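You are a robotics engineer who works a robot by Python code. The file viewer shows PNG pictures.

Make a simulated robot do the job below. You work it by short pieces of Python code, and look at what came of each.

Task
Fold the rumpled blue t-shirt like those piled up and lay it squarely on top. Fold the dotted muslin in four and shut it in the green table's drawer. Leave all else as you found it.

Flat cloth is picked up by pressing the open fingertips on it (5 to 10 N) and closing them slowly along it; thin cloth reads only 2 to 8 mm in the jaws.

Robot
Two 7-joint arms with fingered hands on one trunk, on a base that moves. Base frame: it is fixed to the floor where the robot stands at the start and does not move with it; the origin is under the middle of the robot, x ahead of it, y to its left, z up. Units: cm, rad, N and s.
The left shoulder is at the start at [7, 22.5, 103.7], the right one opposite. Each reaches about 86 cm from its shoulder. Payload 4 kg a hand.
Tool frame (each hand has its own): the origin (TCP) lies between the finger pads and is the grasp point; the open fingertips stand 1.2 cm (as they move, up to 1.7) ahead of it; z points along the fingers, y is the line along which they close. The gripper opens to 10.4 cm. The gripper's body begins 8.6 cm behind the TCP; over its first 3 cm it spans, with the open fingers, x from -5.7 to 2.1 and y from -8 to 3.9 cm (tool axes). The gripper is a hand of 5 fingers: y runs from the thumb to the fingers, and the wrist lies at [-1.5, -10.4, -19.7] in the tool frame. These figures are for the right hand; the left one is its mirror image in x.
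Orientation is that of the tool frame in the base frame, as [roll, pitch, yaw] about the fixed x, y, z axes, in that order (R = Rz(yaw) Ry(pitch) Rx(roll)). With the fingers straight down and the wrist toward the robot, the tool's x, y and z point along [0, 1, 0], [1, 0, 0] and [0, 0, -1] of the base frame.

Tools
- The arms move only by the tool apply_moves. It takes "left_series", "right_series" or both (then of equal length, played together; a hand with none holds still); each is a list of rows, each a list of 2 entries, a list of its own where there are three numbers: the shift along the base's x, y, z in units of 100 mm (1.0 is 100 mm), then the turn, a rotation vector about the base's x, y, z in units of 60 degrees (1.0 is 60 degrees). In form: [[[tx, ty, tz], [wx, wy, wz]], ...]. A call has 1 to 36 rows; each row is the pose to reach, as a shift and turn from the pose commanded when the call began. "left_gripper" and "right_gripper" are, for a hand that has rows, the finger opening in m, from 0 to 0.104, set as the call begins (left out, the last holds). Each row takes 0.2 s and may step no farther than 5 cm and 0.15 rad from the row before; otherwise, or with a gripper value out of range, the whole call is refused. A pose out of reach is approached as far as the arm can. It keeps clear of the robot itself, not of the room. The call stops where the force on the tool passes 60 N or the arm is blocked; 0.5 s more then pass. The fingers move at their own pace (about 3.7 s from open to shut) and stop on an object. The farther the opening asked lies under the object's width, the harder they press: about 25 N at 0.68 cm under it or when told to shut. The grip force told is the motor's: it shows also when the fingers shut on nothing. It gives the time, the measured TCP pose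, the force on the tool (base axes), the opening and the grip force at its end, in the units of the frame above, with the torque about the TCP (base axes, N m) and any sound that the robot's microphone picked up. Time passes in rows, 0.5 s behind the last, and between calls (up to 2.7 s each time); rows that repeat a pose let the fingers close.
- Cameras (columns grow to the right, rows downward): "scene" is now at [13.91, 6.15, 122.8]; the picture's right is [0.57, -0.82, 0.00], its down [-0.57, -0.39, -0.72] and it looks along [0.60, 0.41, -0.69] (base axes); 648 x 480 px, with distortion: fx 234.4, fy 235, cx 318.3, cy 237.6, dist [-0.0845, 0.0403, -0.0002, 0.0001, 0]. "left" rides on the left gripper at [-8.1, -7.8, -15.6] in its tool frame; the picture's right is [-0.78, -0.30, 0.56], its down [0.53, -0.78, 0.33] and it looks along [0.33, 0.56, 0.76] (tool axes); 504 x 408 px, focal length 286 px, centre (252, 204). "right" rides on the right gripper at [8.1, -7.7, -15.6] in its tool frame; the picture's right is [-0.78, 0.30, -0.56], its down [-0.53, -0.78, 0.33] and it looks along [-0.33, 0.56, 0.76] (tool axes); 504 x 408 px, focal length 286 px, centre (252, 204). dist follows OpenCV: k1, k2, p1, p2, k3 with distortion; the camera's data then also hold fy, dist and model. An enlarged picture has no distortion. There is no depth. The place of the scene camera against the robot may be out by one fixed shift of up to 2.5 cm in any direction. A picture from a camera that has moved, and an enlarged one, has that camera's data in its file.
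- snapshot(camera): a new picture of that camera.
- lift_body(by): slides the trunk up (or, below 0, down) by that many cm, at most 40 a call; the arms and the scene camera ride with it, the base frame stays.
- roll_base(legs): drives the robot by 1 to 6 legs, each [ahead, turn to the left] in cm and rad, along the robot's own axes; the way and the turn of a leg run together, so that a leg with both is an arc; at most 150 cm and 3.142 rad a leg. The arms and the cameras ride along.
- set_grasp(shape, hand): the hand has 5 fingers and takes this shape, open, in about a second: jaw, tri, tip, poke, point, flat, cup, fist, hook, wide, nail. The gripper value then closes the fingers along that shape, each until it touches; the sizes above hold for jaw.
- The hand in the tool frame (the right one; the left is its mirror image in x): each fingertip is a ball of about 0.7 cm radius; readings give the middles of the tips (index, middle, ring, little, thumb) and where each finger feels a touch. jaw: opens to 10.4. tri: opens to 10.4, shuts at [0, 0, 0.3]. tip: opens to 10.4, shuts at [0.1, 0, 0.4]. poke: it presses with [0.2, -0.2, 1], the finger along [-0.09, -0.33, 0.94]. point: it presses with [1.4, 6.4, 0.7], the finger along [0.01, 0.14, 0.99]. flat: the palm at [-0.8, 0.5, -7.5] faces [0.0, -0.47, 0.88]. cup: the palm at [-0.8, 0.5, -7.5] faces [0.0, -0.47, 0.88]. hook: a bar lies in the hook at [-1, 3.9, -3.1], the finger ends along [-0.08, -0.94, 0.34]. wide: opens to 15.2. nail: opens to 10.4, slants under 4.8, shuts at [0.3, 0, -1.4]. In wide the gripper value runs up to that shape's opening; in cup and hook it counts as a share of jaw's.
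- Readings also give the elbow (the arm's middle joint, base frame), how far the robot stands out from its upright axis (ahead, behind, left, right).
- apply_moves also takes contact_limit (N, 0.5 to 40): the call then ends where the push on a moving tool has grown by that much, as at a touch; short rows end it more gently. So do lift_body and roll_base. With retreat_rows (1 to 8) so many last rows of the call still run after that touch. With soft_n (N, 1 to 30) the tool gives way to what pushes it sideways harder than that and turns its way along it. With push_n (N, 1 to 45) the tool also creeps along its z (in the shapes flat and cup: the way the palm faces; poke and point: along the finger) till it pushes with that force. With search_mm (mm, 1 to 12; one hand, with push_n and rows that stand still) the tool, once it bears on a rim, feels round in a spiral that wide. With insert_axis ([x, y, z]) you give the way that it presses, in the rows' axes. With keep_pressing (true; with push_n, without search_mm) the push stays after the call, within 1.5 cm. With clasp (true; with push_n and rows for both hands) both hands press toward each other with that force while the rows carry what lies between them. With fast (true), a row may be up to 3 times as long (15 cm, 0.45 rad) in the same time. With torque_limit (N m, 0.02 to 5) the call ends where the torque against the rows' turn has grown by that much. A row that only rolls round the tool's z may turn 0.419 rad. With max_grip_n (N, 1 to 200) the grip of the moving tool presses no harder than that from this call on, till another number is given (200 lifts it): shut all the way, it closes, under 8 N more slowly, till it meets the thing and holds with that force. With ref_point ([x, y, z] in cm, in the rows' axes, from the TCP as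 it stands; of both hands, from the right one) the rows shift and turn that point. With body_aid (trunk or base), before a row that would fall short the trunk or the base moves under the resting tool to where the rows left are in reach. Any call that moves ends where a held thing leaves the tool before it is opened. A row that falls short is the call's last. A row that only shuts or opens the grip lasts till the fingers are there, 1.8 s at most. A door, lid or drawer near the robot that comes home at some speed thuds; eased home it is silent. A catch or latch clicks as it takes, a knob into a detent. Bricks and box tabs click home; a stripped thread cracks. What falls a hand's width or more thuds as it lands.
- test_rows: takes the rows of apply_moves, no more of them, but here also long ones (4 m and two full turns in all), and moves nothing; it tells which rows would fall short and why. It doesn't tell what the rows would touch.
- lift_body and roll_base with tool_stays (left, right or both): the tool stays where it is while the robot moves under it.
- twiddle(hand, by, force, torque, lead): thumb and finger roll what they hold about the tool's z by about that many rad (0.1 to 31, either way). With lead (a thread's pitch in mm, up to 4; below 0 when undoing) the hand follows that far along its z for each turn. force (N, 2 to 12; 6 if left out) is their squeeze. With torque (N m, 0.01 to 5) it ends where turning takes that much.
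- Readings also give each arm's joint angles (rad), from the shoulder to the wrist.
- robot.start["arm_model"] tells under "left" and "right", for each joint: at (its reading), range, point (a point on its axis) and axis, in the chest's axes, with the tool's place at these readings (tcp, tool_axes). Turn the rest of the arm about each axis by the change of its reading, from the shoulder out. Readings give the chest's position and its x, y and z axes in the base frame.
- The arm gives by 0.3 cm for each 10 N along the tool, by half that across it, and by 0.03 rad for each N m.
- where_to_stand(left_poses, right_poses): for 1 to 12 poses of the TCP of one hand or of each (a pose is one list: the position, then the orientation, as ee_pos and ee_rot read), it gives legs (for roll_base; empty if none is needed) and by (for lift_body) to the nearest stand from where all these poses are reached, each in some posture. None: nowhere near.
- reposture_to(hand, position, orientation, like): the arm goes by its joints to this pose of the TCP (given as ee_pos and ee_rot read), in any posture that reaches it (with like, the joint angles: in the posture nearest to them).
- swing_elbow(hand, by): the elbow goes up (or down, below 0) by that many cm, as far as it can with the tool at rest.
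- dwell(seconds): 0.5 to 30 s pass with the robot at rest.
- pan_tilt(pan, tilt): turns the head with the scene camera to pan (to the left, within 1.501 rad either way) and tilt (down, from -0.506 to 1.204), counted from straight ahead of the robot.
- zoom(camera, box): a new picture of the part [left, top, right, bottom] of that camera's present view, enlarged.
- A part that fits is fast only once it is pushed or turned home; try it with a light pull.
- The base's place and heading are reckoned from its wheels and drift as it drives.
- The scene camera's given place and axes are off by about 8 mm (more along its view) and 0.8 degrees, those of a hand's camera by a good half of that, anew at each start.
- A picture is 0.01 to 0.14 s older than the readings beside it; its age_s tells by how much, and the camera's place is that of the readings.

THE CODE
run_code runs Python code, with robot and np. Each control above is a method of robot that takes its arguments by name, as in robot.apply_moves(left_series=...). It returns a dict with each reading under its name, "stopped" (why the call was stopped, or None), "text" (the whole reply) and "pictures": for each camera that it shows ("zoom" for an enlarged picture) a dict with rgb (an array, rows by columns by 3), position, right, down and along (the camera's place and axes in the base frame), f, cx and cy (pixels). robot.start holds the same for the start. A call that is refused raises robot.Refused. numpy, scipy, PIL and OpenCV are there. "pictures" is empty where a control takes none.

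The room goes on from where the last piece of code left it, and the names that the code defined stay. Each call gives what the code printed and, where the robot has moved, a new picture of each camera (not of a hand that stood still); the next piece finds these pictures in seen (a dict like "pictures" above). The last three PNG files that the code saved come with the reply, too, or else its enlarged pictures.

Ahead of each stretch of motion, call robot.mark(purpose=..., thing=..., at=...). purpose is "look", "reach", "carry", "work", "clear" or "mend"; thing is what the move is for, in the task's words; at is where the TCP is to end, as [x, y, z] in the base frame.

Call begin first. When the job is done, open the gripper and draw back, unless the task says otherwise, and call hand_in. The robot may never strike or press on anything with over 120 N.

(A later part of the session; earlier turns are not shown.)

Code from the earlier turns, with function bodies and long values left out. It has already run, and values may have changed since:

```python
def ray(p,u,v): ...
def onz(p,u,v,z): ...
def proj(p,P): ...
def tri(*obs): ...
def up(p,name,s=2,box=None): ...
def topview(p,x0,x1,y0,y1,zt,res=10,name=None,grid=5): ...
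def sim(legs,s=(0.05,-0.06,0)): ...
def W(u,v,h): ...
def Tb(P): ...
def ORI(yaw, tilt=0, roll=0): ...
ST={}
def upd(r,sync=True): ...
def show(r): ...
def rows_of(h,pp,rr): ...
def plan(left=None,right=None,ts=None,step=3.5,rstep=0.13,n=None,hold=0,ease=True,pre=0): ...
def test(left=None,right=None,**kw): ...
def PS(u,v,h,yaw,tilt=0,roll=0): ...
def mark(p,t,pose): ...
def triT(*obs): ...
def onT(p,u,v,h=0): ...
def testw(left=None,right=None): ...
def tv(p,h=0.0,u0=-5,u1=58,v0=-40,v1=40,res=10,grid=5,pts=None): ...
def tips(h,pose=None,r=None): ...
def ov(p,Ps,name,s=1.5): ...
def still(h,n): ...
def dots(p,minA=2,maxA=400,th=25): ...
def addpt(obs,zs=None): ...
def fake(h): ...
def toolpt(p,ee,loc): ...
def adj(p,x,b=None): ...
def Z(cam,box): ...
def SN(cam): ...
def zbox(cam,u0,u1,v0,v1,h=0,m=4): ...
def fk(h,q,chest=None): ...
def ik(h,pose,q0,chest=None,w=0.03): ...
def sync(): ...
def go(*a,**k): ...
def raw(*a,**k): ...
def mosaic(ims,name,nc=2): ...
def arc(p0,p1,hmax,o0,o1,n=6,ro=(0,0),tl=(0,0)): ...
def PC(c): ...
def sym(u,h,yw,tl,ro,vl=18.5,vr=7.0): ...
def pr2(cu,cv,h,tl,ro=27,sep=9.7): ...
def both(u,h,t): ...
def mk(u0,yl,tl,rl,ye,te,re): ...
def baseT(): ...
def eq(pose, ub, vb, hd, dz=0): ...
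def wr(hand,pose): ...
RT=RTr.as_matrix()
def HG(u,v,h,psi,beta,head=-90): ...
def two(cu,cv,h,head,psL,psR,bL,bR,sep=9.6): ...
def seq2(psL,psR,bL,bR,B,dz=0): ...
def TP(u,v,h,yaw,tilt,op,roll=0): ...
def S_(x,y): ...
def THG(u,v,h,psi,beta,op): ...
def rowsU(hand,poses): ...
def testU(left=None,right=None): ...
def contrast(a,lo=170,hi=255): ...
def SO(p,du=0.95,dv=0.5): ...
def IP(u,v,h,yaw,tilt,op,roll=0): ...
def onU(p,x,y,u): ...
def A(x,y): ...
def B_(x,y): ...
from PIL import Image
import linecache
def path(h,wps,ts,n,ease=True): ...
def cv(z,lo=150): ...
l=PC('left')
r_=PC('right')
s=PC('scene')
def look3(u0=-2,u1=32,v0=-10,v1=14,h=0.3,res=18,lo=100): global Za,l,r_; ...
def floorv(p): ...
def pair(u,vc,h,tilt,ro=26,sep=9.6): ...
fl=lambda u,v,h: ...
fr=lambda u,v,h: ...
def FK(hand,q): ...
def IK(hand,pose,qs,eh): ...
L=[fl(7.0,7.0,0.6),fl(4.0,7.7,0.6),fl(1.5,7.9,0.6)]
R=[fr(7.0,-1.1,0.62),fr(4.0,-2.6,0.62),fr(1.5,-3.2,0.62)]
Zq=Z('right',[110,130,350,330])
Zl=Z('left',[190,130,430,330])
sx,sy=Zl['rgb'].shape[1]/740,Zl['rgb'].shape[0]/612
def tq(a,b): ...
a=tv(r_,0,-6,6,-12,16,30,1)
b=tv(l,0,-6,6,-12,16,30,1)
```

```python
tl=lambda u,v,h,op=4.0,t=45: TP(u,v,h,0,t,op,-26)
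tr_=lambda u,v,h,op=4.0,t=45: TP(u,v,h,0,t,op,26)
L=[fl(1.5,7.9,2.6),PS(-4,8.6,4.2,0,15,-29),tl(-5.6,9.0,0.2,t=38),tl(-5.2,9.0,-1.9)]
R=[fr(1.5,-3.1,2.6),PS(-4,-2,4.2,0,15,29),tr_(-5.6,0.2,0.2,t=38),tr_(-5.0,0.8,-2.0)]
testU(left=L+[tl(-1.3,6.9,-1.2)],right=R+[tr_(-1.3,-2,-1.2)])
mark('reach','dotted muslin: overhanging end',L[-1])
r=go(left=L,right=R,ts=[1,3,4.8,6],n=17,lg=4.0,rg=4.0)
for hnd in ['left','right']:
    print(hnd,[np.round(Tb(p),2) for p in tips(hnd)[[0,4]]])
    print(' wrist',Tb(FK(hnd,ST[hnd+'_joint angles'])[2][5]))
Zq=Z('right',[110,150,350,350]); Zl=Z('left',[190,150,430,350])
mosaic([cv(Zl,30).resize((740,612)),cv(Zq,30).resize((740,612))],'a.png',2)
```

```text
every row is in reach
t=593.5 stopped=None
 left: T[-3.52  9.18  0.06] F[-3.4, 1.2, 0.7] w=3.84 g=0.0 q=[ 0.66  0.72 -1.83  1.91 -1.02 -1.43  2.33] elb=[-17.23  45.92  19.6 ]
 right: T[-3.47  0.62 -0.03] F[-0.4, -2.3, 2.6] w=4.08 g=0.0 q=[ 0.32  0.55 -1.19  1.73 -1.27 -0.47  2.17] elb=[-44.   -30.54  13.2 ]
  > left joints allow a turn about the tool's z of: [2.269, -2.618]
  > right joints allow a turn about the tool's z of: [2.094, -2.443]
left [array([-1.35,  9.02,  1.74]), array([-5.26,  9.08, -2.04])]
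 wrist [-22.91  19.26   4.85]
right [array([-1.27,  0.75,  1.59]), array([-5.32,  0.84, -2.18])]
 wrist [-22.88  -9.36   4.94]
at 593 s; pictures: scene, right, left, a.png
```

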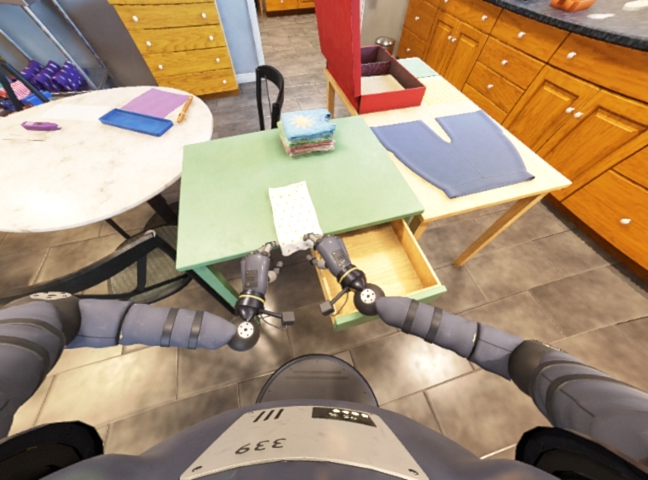

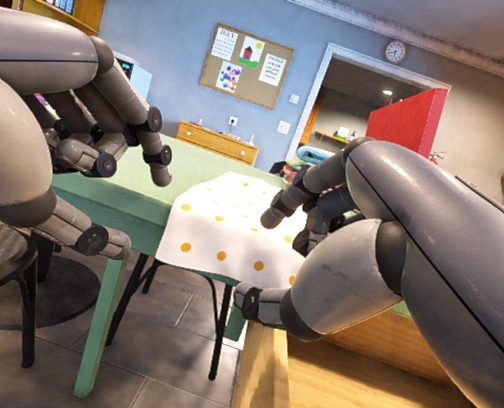

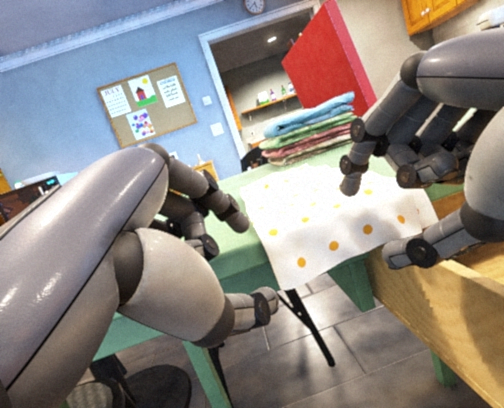

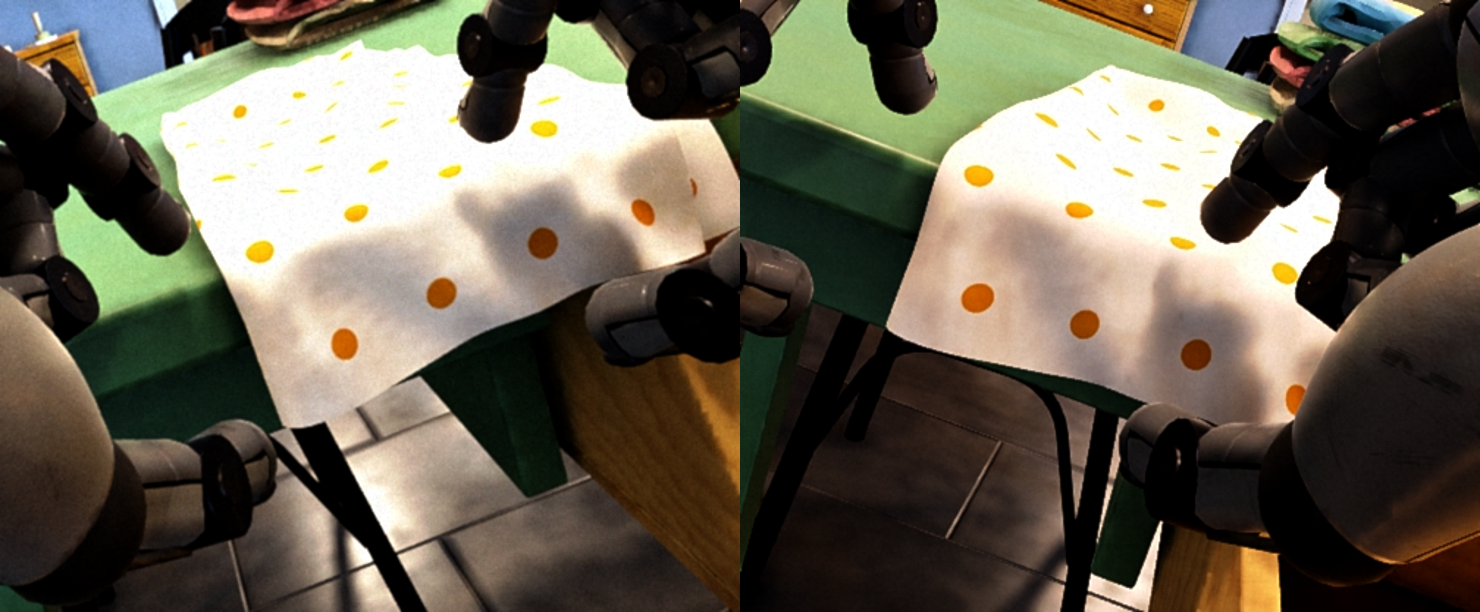

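```python
for nm,a,b in [('fold corner',(286,427),(888,328)),('d1',(344,344),(977,298)),('d2',(441,293),(1084,324)),('d3',(542,243),(1196,354)),('d4',(643,212),(1298,400)),('r2a',(259,251),(978,175)),('r2b',(356,213),(1078,210))]:
    print(nm,tq(a,b))
eL=np.array([(286,427),(330,420),(380,393),(430,365),(480,338),(530,315),(580,292),(640,272),(700,253)],float)
eR=np.array([(888,328),(930,346),(980,358),(1030,370),(1080,380),(1130,396),(1180,412),(1240,428)],float)
tt=np.linspace(0,len(eL)-1,160); Li=np.c_[np.interp(tt,range(len(eL)),eL[:,0]),np.interp(tt,range(len(eL)),eL[:,1])]
def ray(p,x,y):
    d=np.array(p['along'])+np.array(p['right'])*(x-p['cx'])/p['f']+np.array(p['down'])*(y-p['cy'])/p['f']
    return Tb(p['position']),RT.T@d
for b in eR:
    o,d=ray(Zq,(b[0]-740)*sx,b[1]*sy); print('R',[np.round(o+d*(uu-o[0])/d[0],2) for uu in (-2.0,-2.6)])
for a in eL:
    o,d=ray(Zl,a[0]*sx,a[1]*sy); print('L',[np.round(o+d*(uu-o[0])/d[0],2) for uu in (-2.0,-2.6)])
l=PC('left'); r_=PC('right')
# drawer wall top-left edge seen from left cam and right cam
o,d=ray(r_,246,350); print('wall L edge from right cam',[np.round(o+d*(hh-o[2])/d[2],2) for hh in (-3.0,-3.3,-3.6)])
o,d=ray(r_,287,345); print('wall R edge from right cam',[np.round(o+d*(hh-o[2])/d[2],2) for hh in (-3.0,-3.3,-3.6)])
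o,d=ray(l,480,290); print('wall L edge from left cam',[np.round(o+d*(hh-o[2])/d[2],2) for hh in (-3.0,-3.3,-3.6)])
Image.fromarray(Z('left',[360,190,504,330])['rgb']).resize((1008,816)).save('a.png')
Image.fromarray(Z('right',[200,260,340,408])['rgb']).resize((1008,816)).save('b.png')
```

```text
fold corner (array([-1.84,  7.87, -3.95]), [0.02, 0.02])
d1 (array([-1.99,  5.91, -2.36]), [0.06, 0.06])
d2 (array([-1.7 ,  3.23, -2.16]), [0.05, 0.05])
d3 (array([-1.34,  0.34, -2.03]), [0.05, 0.05])
d4 (array([-1.02, -2.52, -2.37]), [0.03, 0.03])
r2a (array([-0.77,  7.04,  0.14]), [0.09, 0.09])
r2b (array([-0.43,  4.39,  0.08]), [0.08, 0.08])
R [array([-2.  ,  7.81, -3.85]), array([-2.6 ,  7.63, -3.53])]
R [array([-2.  ,  6.68, -3.91]), array([-2.6 ,  6.53, -3.59])]
R [array([-2.  ,  5.39, -3.75]), array([-2.6 ,  5.29, -3.43])]
R [array([-2.  ,  4.11, -3.58]), array([-2.6 ,  4.05, -3.27])]
R [array([-2.  ,  2.86, -3.37]), array([-2.6 ,  2.83, -3.07])]
R [array([-2.  ,  1.56, -3.31]), array([-2.6 ,  1.58, -3.01])]
R [array([-2.  ,  0.27, -3.25]), array([-2.6 ,  0.33, -2.95])]
R [array([-2.  , -1.24, -3.1 ]), array([-2.6 , -1.14, -2.8 ])]
L [array([-2.  ,  7.87, -3.89]), array([-2.6 ,  7.89, -3.55])]
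L [array([-2.  ,  6.8 , -4.12]), array([-2.6 ,  6.86, -3.78])]
L [array([-2.  ,  5.44, -3.93]), array([-2.6 ,  5.53, -3.59])]
L [array([-2.  ,  4.06, -3.71]), array([-2.6 ,  4.2 , -3.38])]
L [array([-2.  ,  2.7 , -3.51]), array([-2.6 ,  2.88, -3.19])]
L [array([-2.  ,  1.35, -3.41]), array([-2.6 ,  1.58, -3.09])]
L [array([-2.  ,  0.01, -3.31]), array([-2.6 ,  0.28, -2.99])]
L [array([-2.  , -1.56, -3.37]), array([-2.6 , -1.25, -3.06])]
L [array([-2.  , -3.14, -3.46]), array([-2.6 , -2.78, -3.14])]
wall L edge from right cam [array([-9.21,  0.1 , -3.  ]), array([-8.83,  0.04, -3.3 ]), array([-8.45, -0.01, -3.6 ])]
wall R edge from right cam [array([-7.73, -2.08, -3.  ]), array([-7.3, -2.2, -3.3]), array([-6.87, -2.33, -3.6 ])]
wall L edge from left cam [array([-9.87, -0.5 , -3.  ]), array([-9.52, -0.78, -3.3 ]), array([-9.18, -1.06, -3.6 ])]
at 593 s; pictures: a.png, b.png
```

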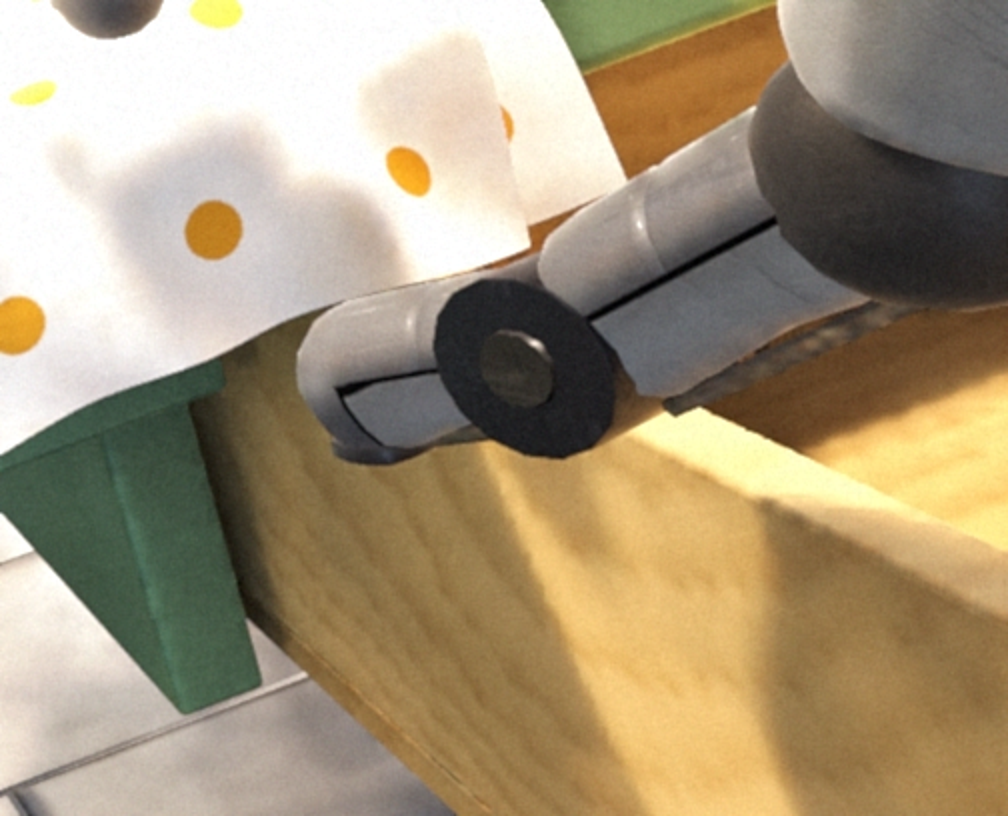

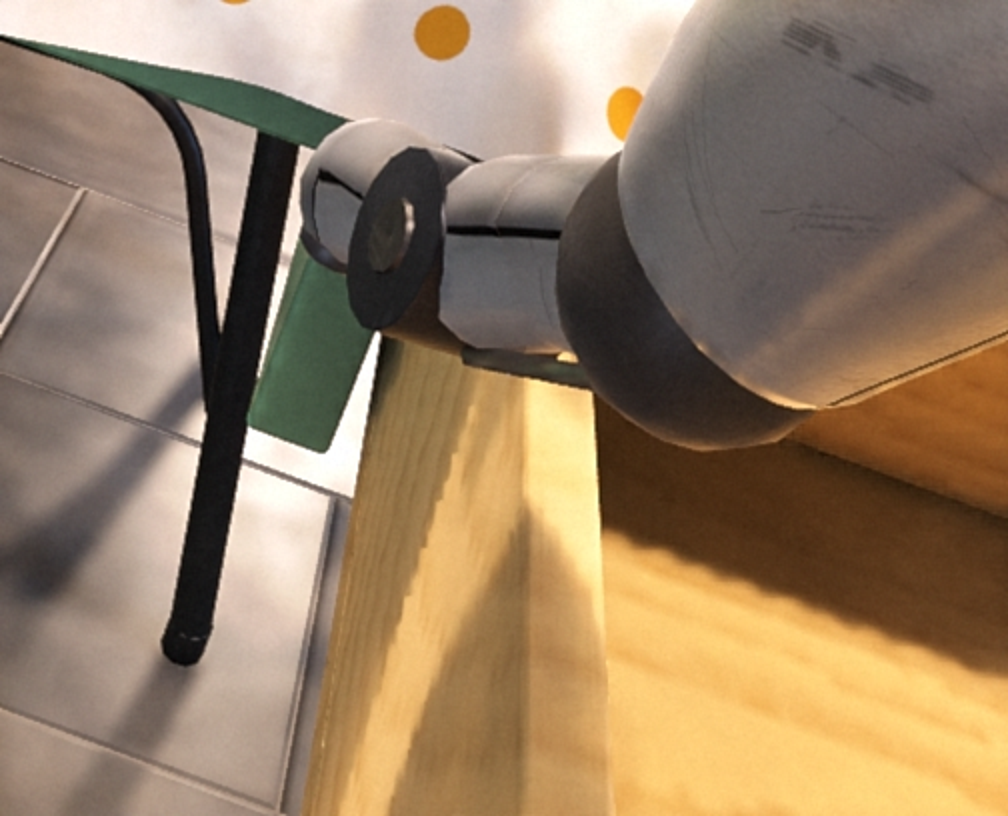

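```python
s2=PC('scene')
a=Image.fromarray(s['rgb']).crop((0,200,240,400)).resize((720,600),Image.LANCZOS)
b=Image.fromarray(s2['rgb']).crop((0,200,240,400)).resize((720,600),Image.LANCZOS)
mosaic([a,b],'m.png',2)
print(Tb(s['position']),Tb(s2['position']))
p0=robot.start['pictures']['scene']; Image.fromarray(p0['rgb']).resize((1296,960)).save('s.png')
```

```text
[-24.81   3.01  57.27] [-36.37   6.05  57.17]
at 593 s; pictures: m.png, s.png
```

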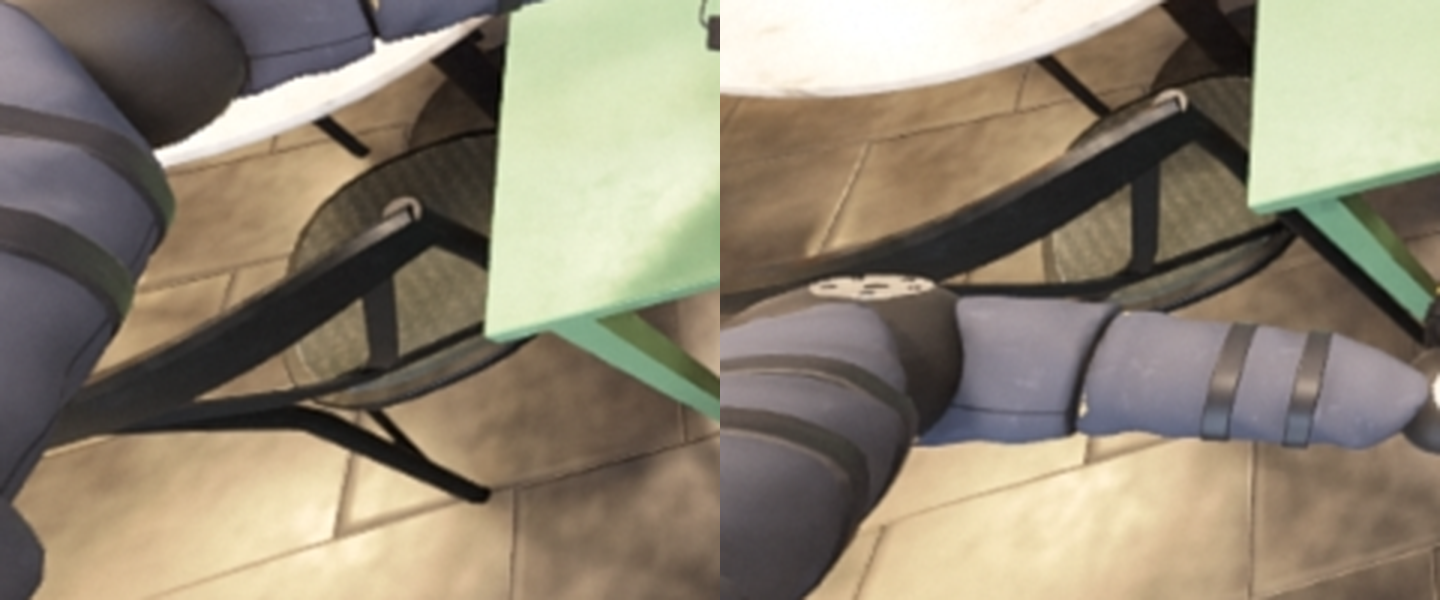

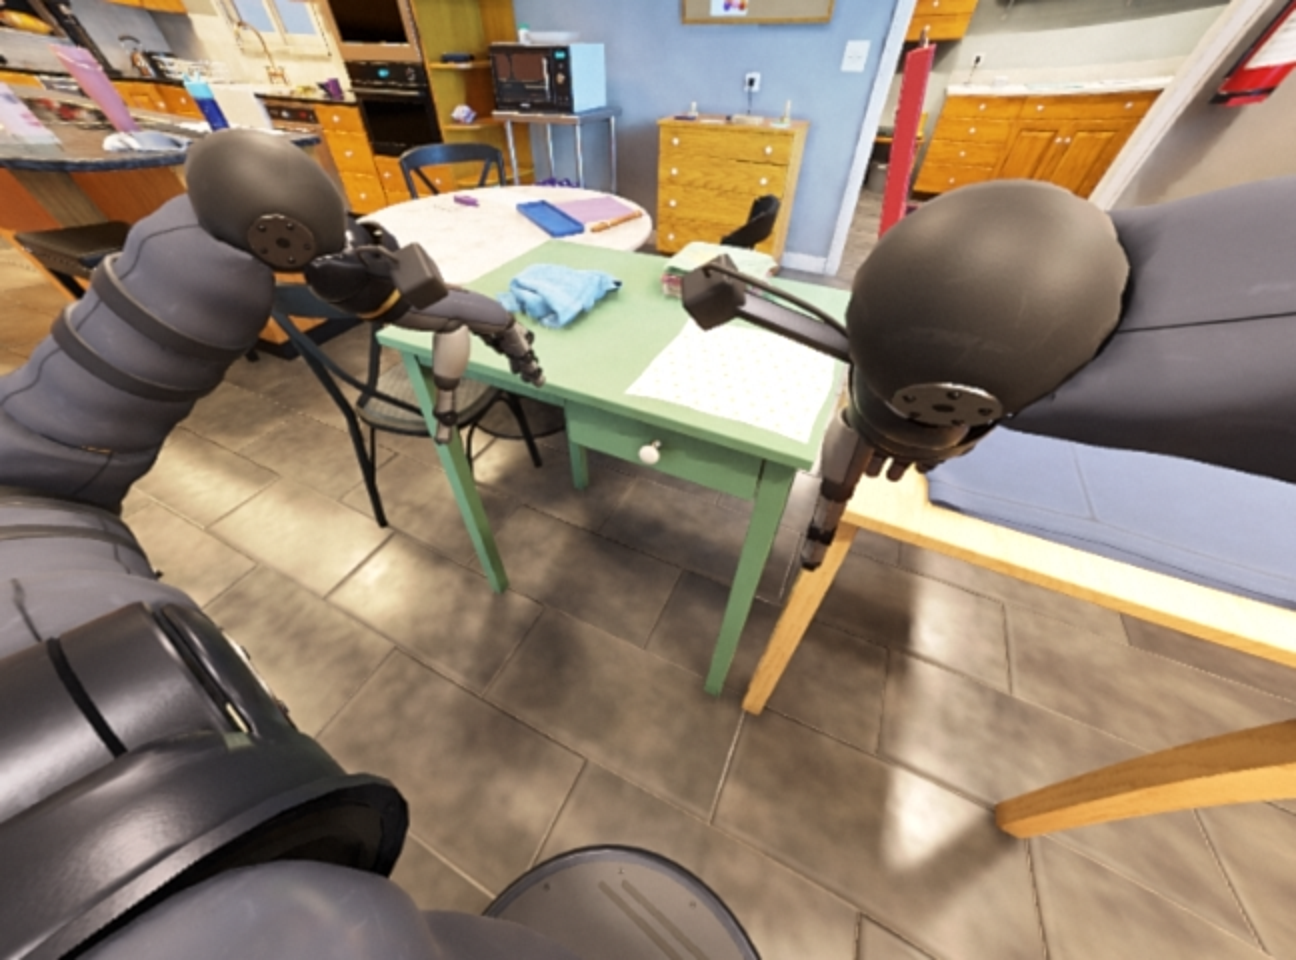

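```python
X,e=triT((s,412/3,200+207/3),(s2,(1175-720)/3,200+98/3)); print(X,e)
for x,y in [(330,245),(240,295),(150,345),(75,392)]:
    print(onT(s,x/3,200+y/3,X[2]+2))
ql=np.array(ST['left_joint angles'])
for t in (55,65,75):
    for eh in (20,15,10):
        q,c=IK('left',TP(0,7,-5.2,0,t,6.4,-26),ql,eh); print(t,eh,np.round(q,2),round(c,3),Tb(FK('left',q)[2][3]).round(1),Tb(FK('left',q)[2][5]).round(1))
    testU(left=[TP(-4.5,7,-5.2,0,t,6.4,-26),TP(0.3,7,-5.2,0,t,6.4,-26)])
```

```text
[-92.42 -33.42 -26.36] [5.71, 5.71]
[-88.52 -37.12 -24.36]
[-88.44 -37.42 -24.36]
[-88.36 -37.7  -24.36]
[-88.28 -37.91 -24.36]
55 20 [ 0.82  0.55 -2.03  1.6  -1.02 -1.54  2.51] 0.0 [-13.5  40.   20. ] [-18.   17.1  -0.6]
55 15 [ 0.43  0.61 -1.48  1.6  -1.31 -1.22  2.37] 0.0 [-21.4  43.8  15. ] [-18.   17.1  -0.6]
55 10 [-0.01  0.43 -0.82  1.6  -1.71 -0.77  2.34] 0.0 [-33.1  42.2  10. ] [-18.   17.1  -0.6]
every row is in reach
65 20 [ 0.88  0.43 -2.23  1.48 -1.02 -1.76  2.57] 0.0 [-12.3  36.1  20. ] [-18.5  17.1  -3.8]
65 15 [ 0.5   0.55 -1.64  1.48 -1.42 -1.41  2.44] 0.0 [-20.   41.8  15. ] [-18.5  17.1  -3.8]
65 10 [ 0.04  0.43 -0.91  1.48 -1.92 -0.96  2.49] 0.0 [-31.8  41.6  10. ] [-18.5  17.1  -3.8]
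every row is in reach
75 20 [ 0.93  0.26 -2.48  1.32 -0.9  -2.    2.65] 0.0 [-11.7  30.9  20. ] [-18.5  17.2  -7. ]
75 15 [ 0.58  0.48 -1.82  1.32 -1.46 -1.61  2.49] 0.0 [-18.4  39.1  15. ] [-18.5  17.1  -7. ]
75 10 [ 0.12  0.41 -1.03  1.32 -2.04 -1.17  2.57] 0.0 [-30.   40.5  10. ] [-18.5  17.1  -7. ]
every row is in reach
at 593 s; pictures: scene
```

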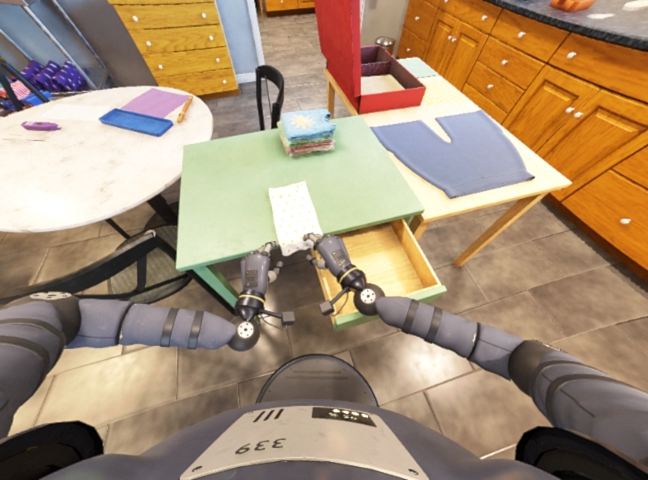

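```python
rayT=ray
import re
for i in range(1,207):
    src=linecache.getlines('code%d'%i)
    for j,ln in enumerate(src):
        if ln.startswith('def ray('):
            out=[ln]
            for l2 in src[j+1:]:
                if l2.startswith(' '): out.append(l2)
                else: break
            last=''.join(out); print(i,last)
exec(last)
X,e=triT((s,412/3,200+207/3),(s2,(1175-720)/3,200+98/3)); print(X,e)
for x,y in [(330,245),(240,295),(150,345),(75,392)]:
    print(onT(s,x/3,200+y/3,X[2]+2))
# list of helper names so that I do not overwrite them again
import types
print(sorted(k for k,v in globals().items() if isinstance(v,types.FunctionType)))
```

```text
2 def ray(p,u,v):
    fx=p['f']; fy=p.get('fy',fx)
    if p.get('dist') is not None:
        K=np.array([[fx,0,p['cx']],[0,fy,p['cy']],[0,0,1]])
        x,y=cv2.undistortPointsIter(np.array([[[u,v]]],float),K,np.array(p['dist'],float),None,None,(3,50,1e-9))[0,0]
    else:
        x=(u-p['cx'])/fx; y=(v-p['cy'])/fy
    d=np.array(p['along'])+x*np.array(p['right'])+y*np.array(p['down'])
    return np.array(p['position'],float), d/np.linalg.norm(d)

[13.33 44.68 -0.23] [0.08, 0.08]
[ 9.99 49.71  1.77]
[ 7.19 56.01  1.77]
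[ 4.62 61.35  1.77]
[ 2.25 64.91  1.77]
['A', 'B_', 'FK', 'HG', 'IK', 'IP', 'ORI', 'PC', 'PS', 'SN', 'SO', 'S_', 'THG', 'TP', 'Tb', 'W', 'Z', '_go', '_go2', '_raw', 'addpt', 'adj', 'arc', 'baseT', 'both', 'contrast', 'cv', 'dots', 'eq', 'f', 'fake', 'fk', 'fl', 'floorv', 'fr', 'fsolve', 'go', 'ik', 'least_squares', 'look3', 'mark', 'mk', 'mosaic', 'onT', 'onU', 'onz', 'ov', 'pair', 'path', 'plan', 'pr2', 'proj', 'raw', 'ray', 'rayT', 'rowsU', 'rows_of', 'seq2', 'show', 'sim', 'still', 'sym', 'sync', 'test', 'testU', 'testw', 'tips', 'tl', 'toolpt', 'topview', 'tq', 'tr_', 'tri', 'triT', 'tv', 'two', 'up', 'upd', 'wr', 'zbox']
at 593 s; pictures: none, as the robot has not moved
```

```python
L=[tl(-5.2,8.2,-3.8,5.5,58),tl(-4.6,7.2,-5.4,6.4,70),tl(-2.2,7.0,-5.45,6.4,72),tl(-0.1,7.0,-5.4,6.4,72)]
mark('reach','dotted muslin: under the folded corner',L[-1])
r=go(left=L,ts=[1.2,2.4,3.3,4.2],n=11,lg=6.4,contact_limit=12)
print([np.round(Tb(p),2) for p in tips('left')])
```

```text
t=596.9 stopped=None
 left: T[ 0.79  7.19 -1.56] F[-3.2, 0.5, 0.2] w=6.54 g=0.0 q=[ 0.61  0.49 -1.85  1.36 -1.4  -1.61  2.48] elb=[-17.79  39.24  15.5 ]
 right: T[-3.47  0.58 -0.03] F[-0.5, -2.3, 2.6] w=4.08 g=0.0 q=[ 0.32  0.55 -1.19  1.73 -1.27 -0.47  2.17] elb=[-44.02 -30.64  13.2 ]
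  > left joints allow a turn about the tool's z of: [5.061, -2.443]
  left_touch: [None, None, [3.06, 0.93, -2.99], None, None]
[array([2.24, 6.96, 2.  ]), array([-2.98, 10.06, -0.72]), array([-3.12, 11.91, -1.06]), array([-3.31, 13.1 , -1.08]), array([-0.22,  7.11, -5.44])]
at 597 s; pictures: scene, left
```

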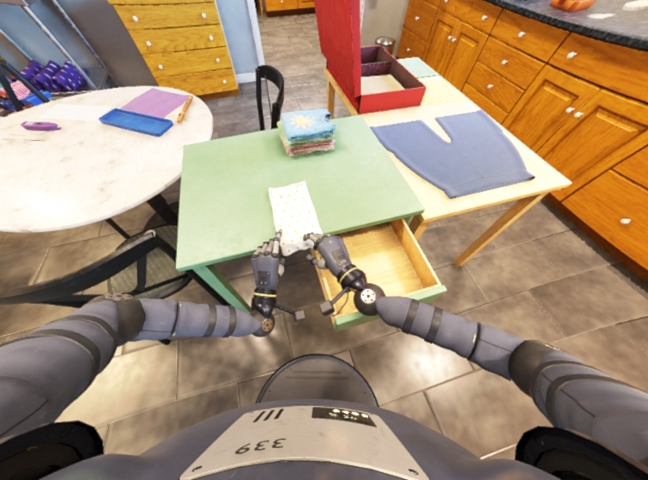

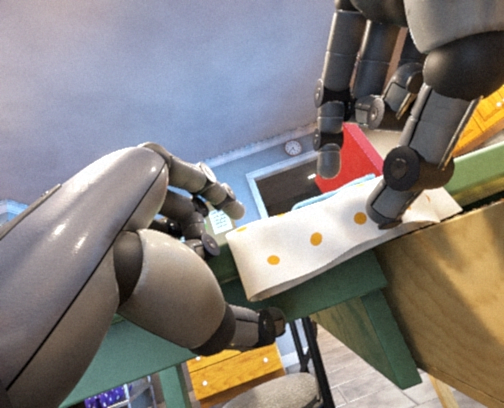

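```python
r_=PC('right'); Zq=Z('right',[60,150,300,345]); Zl=Z('left',[200,180,400,345])
mosaic([cv(Zl,0).resize((740,612)),cv(Zq,0).resize((740,612))],'a.png',2)
```

```text
at 597 s; pictures: a.png
```

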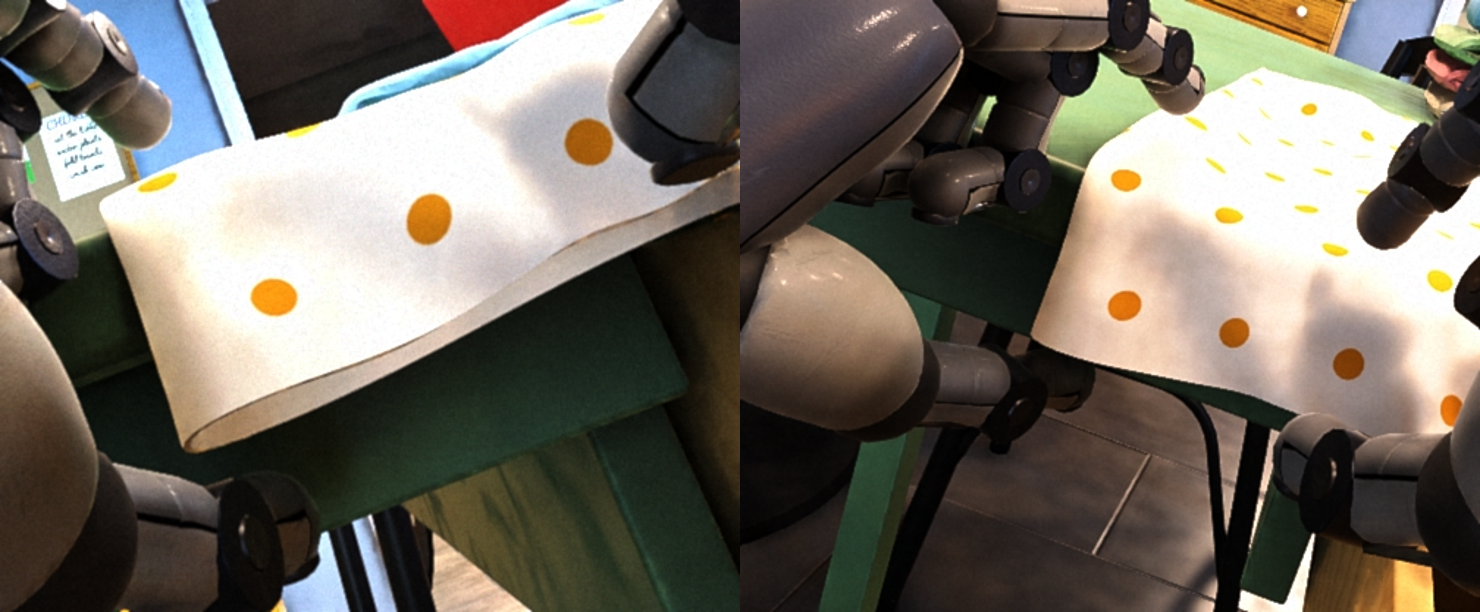

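```python
L=[tl(-0.3,6.7,-4.9,6.4,72),tl(-0.9,6.6,-3.9,6.4,70),tl(-1.7,6.6,-2.5,6.4,65),tl(-1.9,6.6,-0.8,6.4,58)]
mark('work','dotted muslin: raise the overhang',L[-1])
r=go(left=L,ts=[0.8,1.8,3,4.2],n=10)
print([np.round(Tb(p),2) for p in tips('left')])
r_=PC('right'); Zq=Z('right',[60,130,330,345]); Zl=Z('left',[200,170,460,380])
mosaic([cv(Zl,0).resize((740,612)),cv(Zq,0).resize((740,612))],'a.png',2)
```

```text
t=599.3 stopped=None
 left: T[-0.09  6.7   2.64] F[-2.4, -0.2, -0.1] w=6.54 g=0.0 q=[ 0.68  0.63 -1.81  1.76 -1.17 -1.48  2.31] elb=[-16.33  43.07  18.6 ]
 right: T[-3.46  0.58 -0.04] F[-0.6, -2.2, 2.5] w=4.08 g=0.0 q=[ 0.32  0.55 -1.19  1.73 -1.28 -0.47  2.18] elb=[-44.   -30.54  13.2 ]
  > left joints allow a turn about the tool's z of: [5.236, -2.618]
[array([2.19, 6.5 , 5.73]), array([-3.54,  9.57,  4.36]), array([-3.78, 11.42,  4.06]), array([-3.97, 12.6 ,  4.08]), array([-2.02,  6.6 , -0.87])]
at 599 s; pictures: scene, left, a.png
```

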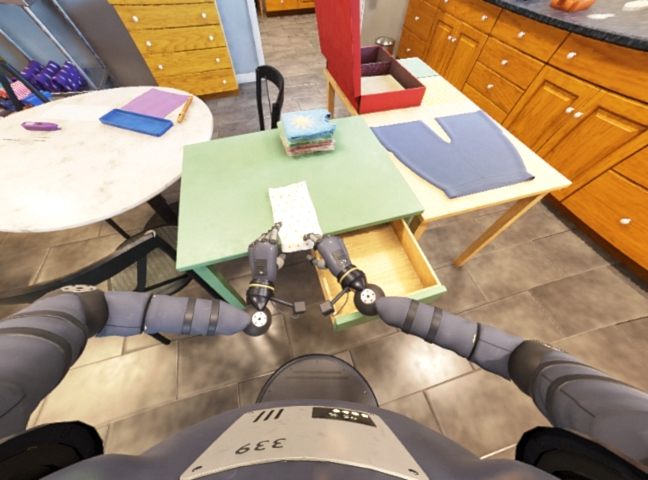

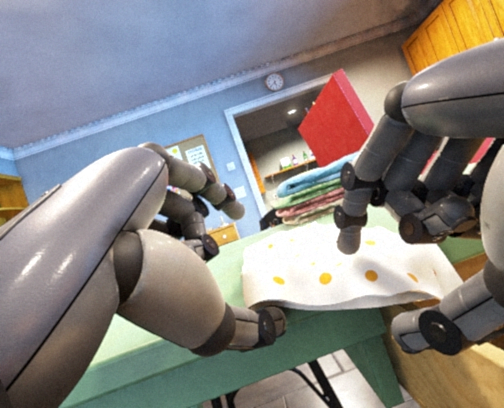

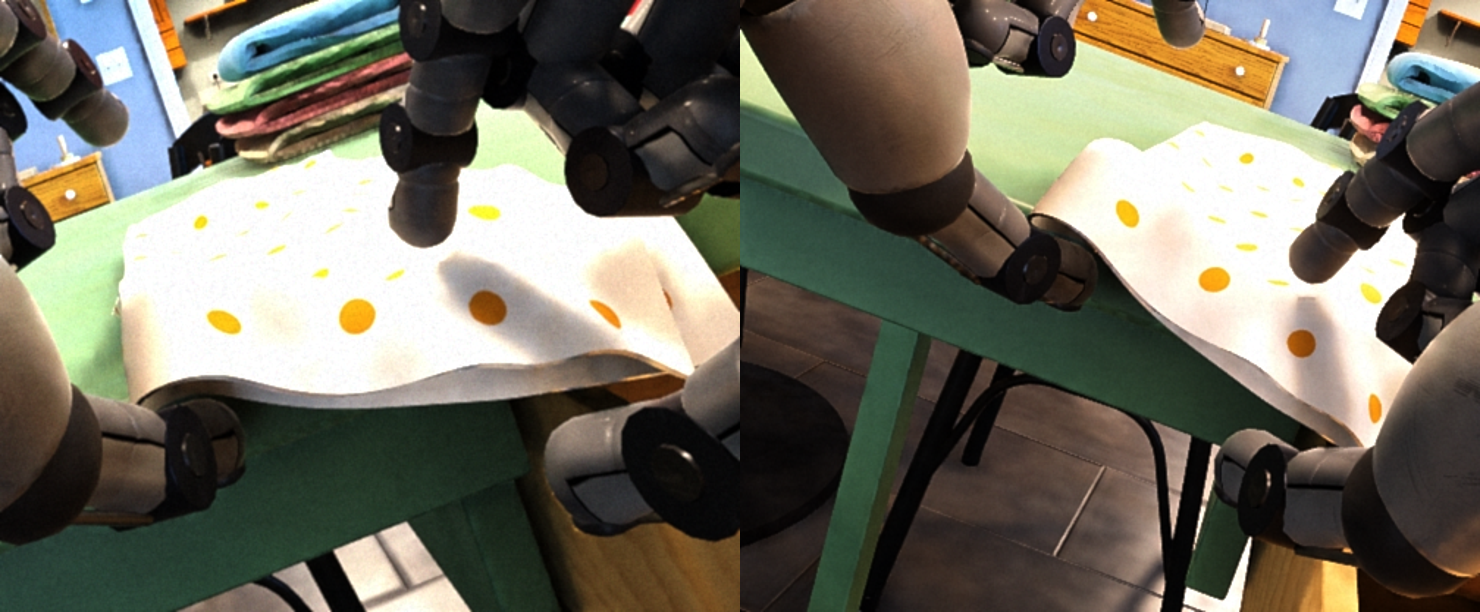

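```python
for nm,a,b in [('d1',(224,321),(1127,213)),('d2',(357,316),(1214,279)),('d3',(487,307),(1301,343)),('d4',(605,314),(1375,409)),('corner',(135,403),(1031,218))]:
    print(nm,tq(a,b))
eL=np.array([(135,403),(170,381),(205,375),(250,384),(300,392),(350,392),(400,382),(450,372),(500,364),(550,357),(610,350),(650,360),(690,376)],float)
eLb=np.array([(240,402),(300,406),(400,408),(500,399),(600,385),(670,375)],float)
def match(eL,eR):
    tt=np.linspace(0,len(eL)-1,200); Li=np.c_[np.interp(tt,range(len(eL)),eL[:,0]),np.interp(tt,range(len(eL)),eL[:,1])]
    for b in eR:
        res=[tq(a,b) for a in Li]; e=np.array([x[1][0] for x in res]); idx=[i for i in range(1,199) if e[i]<=e[i-1] and e[i]<e[i+1] and e[i]<0.08]
        print(b,[np.round(res[i][0],2) for i in idx],round(e.min(),2))
match(eL,[(1031,218),(1060,218),(1090,243),(1120,280),(1160,315),(1210,342),(1260,372),(1310,406),(1355,442)])
print('bottom'); match(eLb,[(1160,322),(1210,360),(1260,394),(1310,425),(1350,445)])
```

```text
d1 (array([-2.84,  5.53,  1.28]), [0.13, 0.13])
d2 (array([-2.39,  2.99,  0.34]), [0.11, 0.11])
d3 (array([-1.86,  0.31, -0.6 ]), [0.07, 0.07])
d4 (array([-1.11, -2.29, -1.89]), [0.05, 0.05])
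corner (array([-3.63,  7.56,  0.63]), [0.09, 0.09])
(1031, 218) [array([-6.61,  6.63,  1.63])] 0.07
(1060, 218) [] 0.14
(1090, 243) [array([-2.25,  6.35,  0.18]), array([-2.83,  6.21,  0.35])] 0.0
(1120, 280) [array([-3.03,  5.18, -0.2 ])] 0.01
(1160, 315) [array([-2.25,  4.05, -0.99])] 0.0
(1210, 342) [array([-0.34,  2.65, -1.99]), array([-1.25,  2.62, -1.64]), array([-2.07,  2.59, -1.33]), array([-2.83,  2.56, -1.04])] 0.0
(1260, 372) [array([-1.2 ,  1.05, -1.95]), array([-1.72,  1.07, -1.75]), array([-2.68,  1.11, -1.37]), array([-3.33,  1.13, -1.12])] 0.0
(1310, 406) [array([-2.4 , -0.42, -1.84]), array([-3.82, -0.25, -1.27])] 0.0
(1355, 442) [array([-2.53, -1.83, -2.28])] 0.0
bottom
(1160, 322) [array([-0.75,  4.15, -1.77])] 0.0
(1210, 360) [array([ 0.2 ,  2.49, -2.73]), array([-1.01,  2.46, -2.26])] 0.0
(1260, 394) [array([ 0.7 ,  0.74, -3.41]), array([-0.54,  0.8 , -2.89]), array([-1.44,  0.85, -2.52])] 0.0
(1310, 425) [array([ 1.5 , -1.11, -4.17]), array([ 0.44, -0.98, -3.7 ]), array([-0.05, -0.91, -3.48]), array([-0.74, -0.82, -3.18]), array([-1.17, -0.77, -2.99])] 0.0
(1350, 445) [array([ 4.6 , -3.11, -5.8 ]), array([ 3.91, -2.98, -5.49]), array([ 2.64, -2.73, -4.92]), array([ 1.78, -2.57, -4.53])] 0.0
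at 599 s; pictures: none, as the robot has not moved
```

```python
L=[tl(-2.25,6.4,-0.75,5.0,65),tl(-2.4,6.3,-0.6,3.4,68),tl(-2.4,6.3,-0.5,1.7,68),tl(-2.4,6.3,-0.4,0.2,68)]
mark('reach','dotted muslin: pinch the folded corner',L[-1])
r=go(left=L,ts=[1,2.15,3.35,4.4],n=11,ease=False,hold=3,lg=0,max_grip_n=20)
t=tips('left'); print([np.round(Tb(p),2) for p in t[[0,4]]],np.linalg.norm(t[0]-t[4]))
Zq=Z('right',[60,130,330,345]); Zl=Z('left',[200,150,460,360])
mosaic([cv(Zl,0).resize((740,612)),cv(Zq,0).resize((740,612))],'a.png',2)
```

```text
t=602.6 stopped=None
 left: T[-2.39  6.55  0.45] F[-3.4, 1.5, 0.3] w=0.0 g=19.8 q=[ 0.61  0.54 -1.87  1.58 -1.35 -1.61  2.36] elb=[-17.75  40.85  16.2 ]
 right: T[-3.46  0.58 -0.04] F[-1.0, -1.6, 2.4] w=4.08 g=0.1 q=[ 0.32  0.55 -1.19  1.73 -1.27 -0.47  2.17] elb=[-44.02 -30.64  13.2 ]
  > left joints allow a turn about the tool's z of: [4.887, -2.443]
[array([-1.99,  6.2 ,  0.75]), array([-2.55,  6.48, -0.68])] 1.5656627989449032
at 603 s; pictures: scene, left, a.png
```

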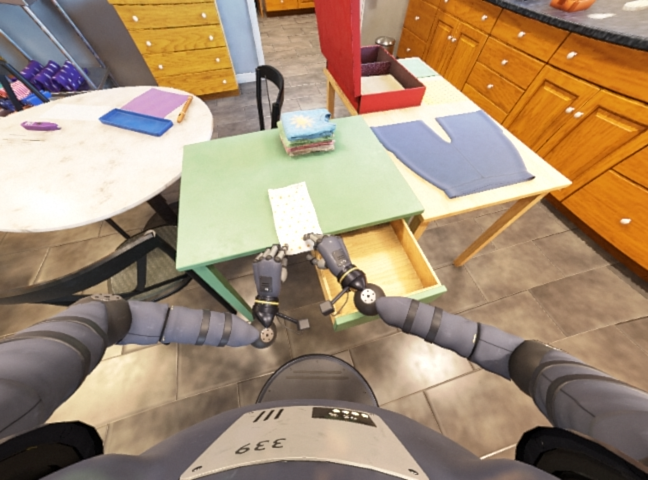

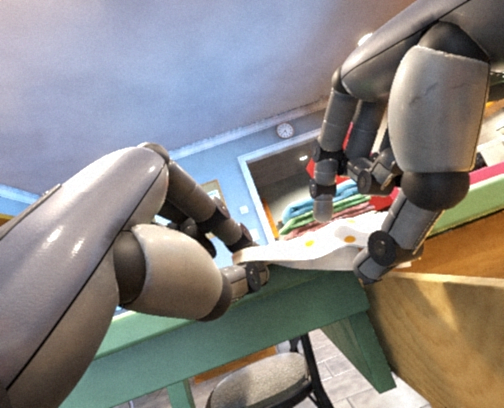

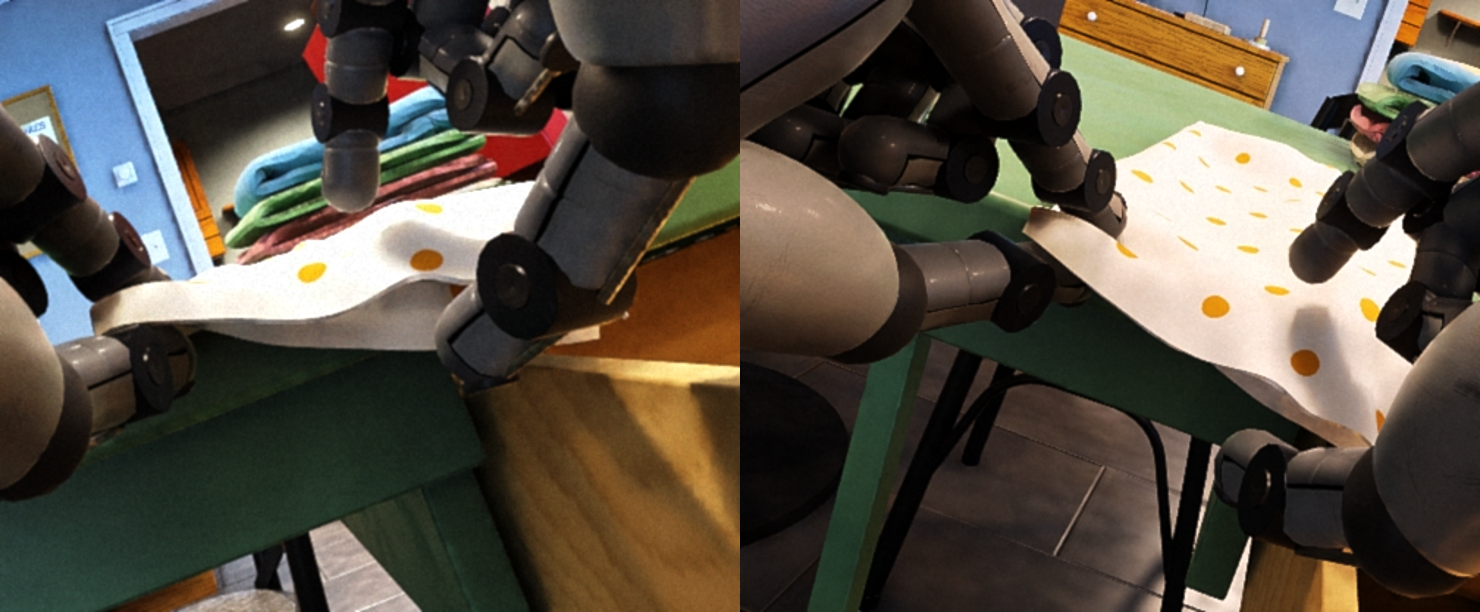

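```python
L=[PS(-2.0,6.55,2.0,0,58,-26),PS(-1.6,6.55,3.4,0,50,-26)]
R=[tr_(-5.3,0.8,-2.0,5.2),tr_(-5.4,0.9,-2.0,6.0)]
mark('work','dotted muslin: raise the overhang',L[-1])
r=go(left=L,right=R,ts=[1,2],n=6,rg=6.0)
for hnd in ['left','right']:
    print(hnd,[np.round(Tb(p),2) for p in tips(hnd)[[0,4]]])
Zq=Z('right',[80,130,350,345]); Zl=Z('left',[220,180,500,400])
mosaic([cv(Zl,0).resize((740,612)),cv(Zq,0).resize((740,612))],'a.png',2)
```

```text
t=604.2 stopped=None
 left: T[-1.61  6.51  3.48] F[-2.4, 0.0, -1.0] w=0.0 g=19.9 q=[ 0.69  0.67 -1.8   1.91 -1.03 -1.45  2.24] elb=[-16.17  44.16  19.5 ]
 right: T[-3.01  0.76  0.8 ] F[-0.7, -2.4, 2.1] w=5.98 g=0.1 q=[ 0.33  0.54 -1.19  1.74 -1.26 -0.47  2.16] elb=[-43.79 -30.47  13.2 ]
  > left joints allow a turn about the tool's z of: [2.269, -2.618]
  > right joints allow a turn about the tool's z of: [2.094, -2.443]
left [array([-1.13,  6.16,  3.64]), array([-2.1 ,  6.44,  2.45])]
right [array([-0.12,  0.93,  3.22]), array([-5.52,  0.85, -2.16])]
at 604 s; pictures: scene, right, left, a.png
```

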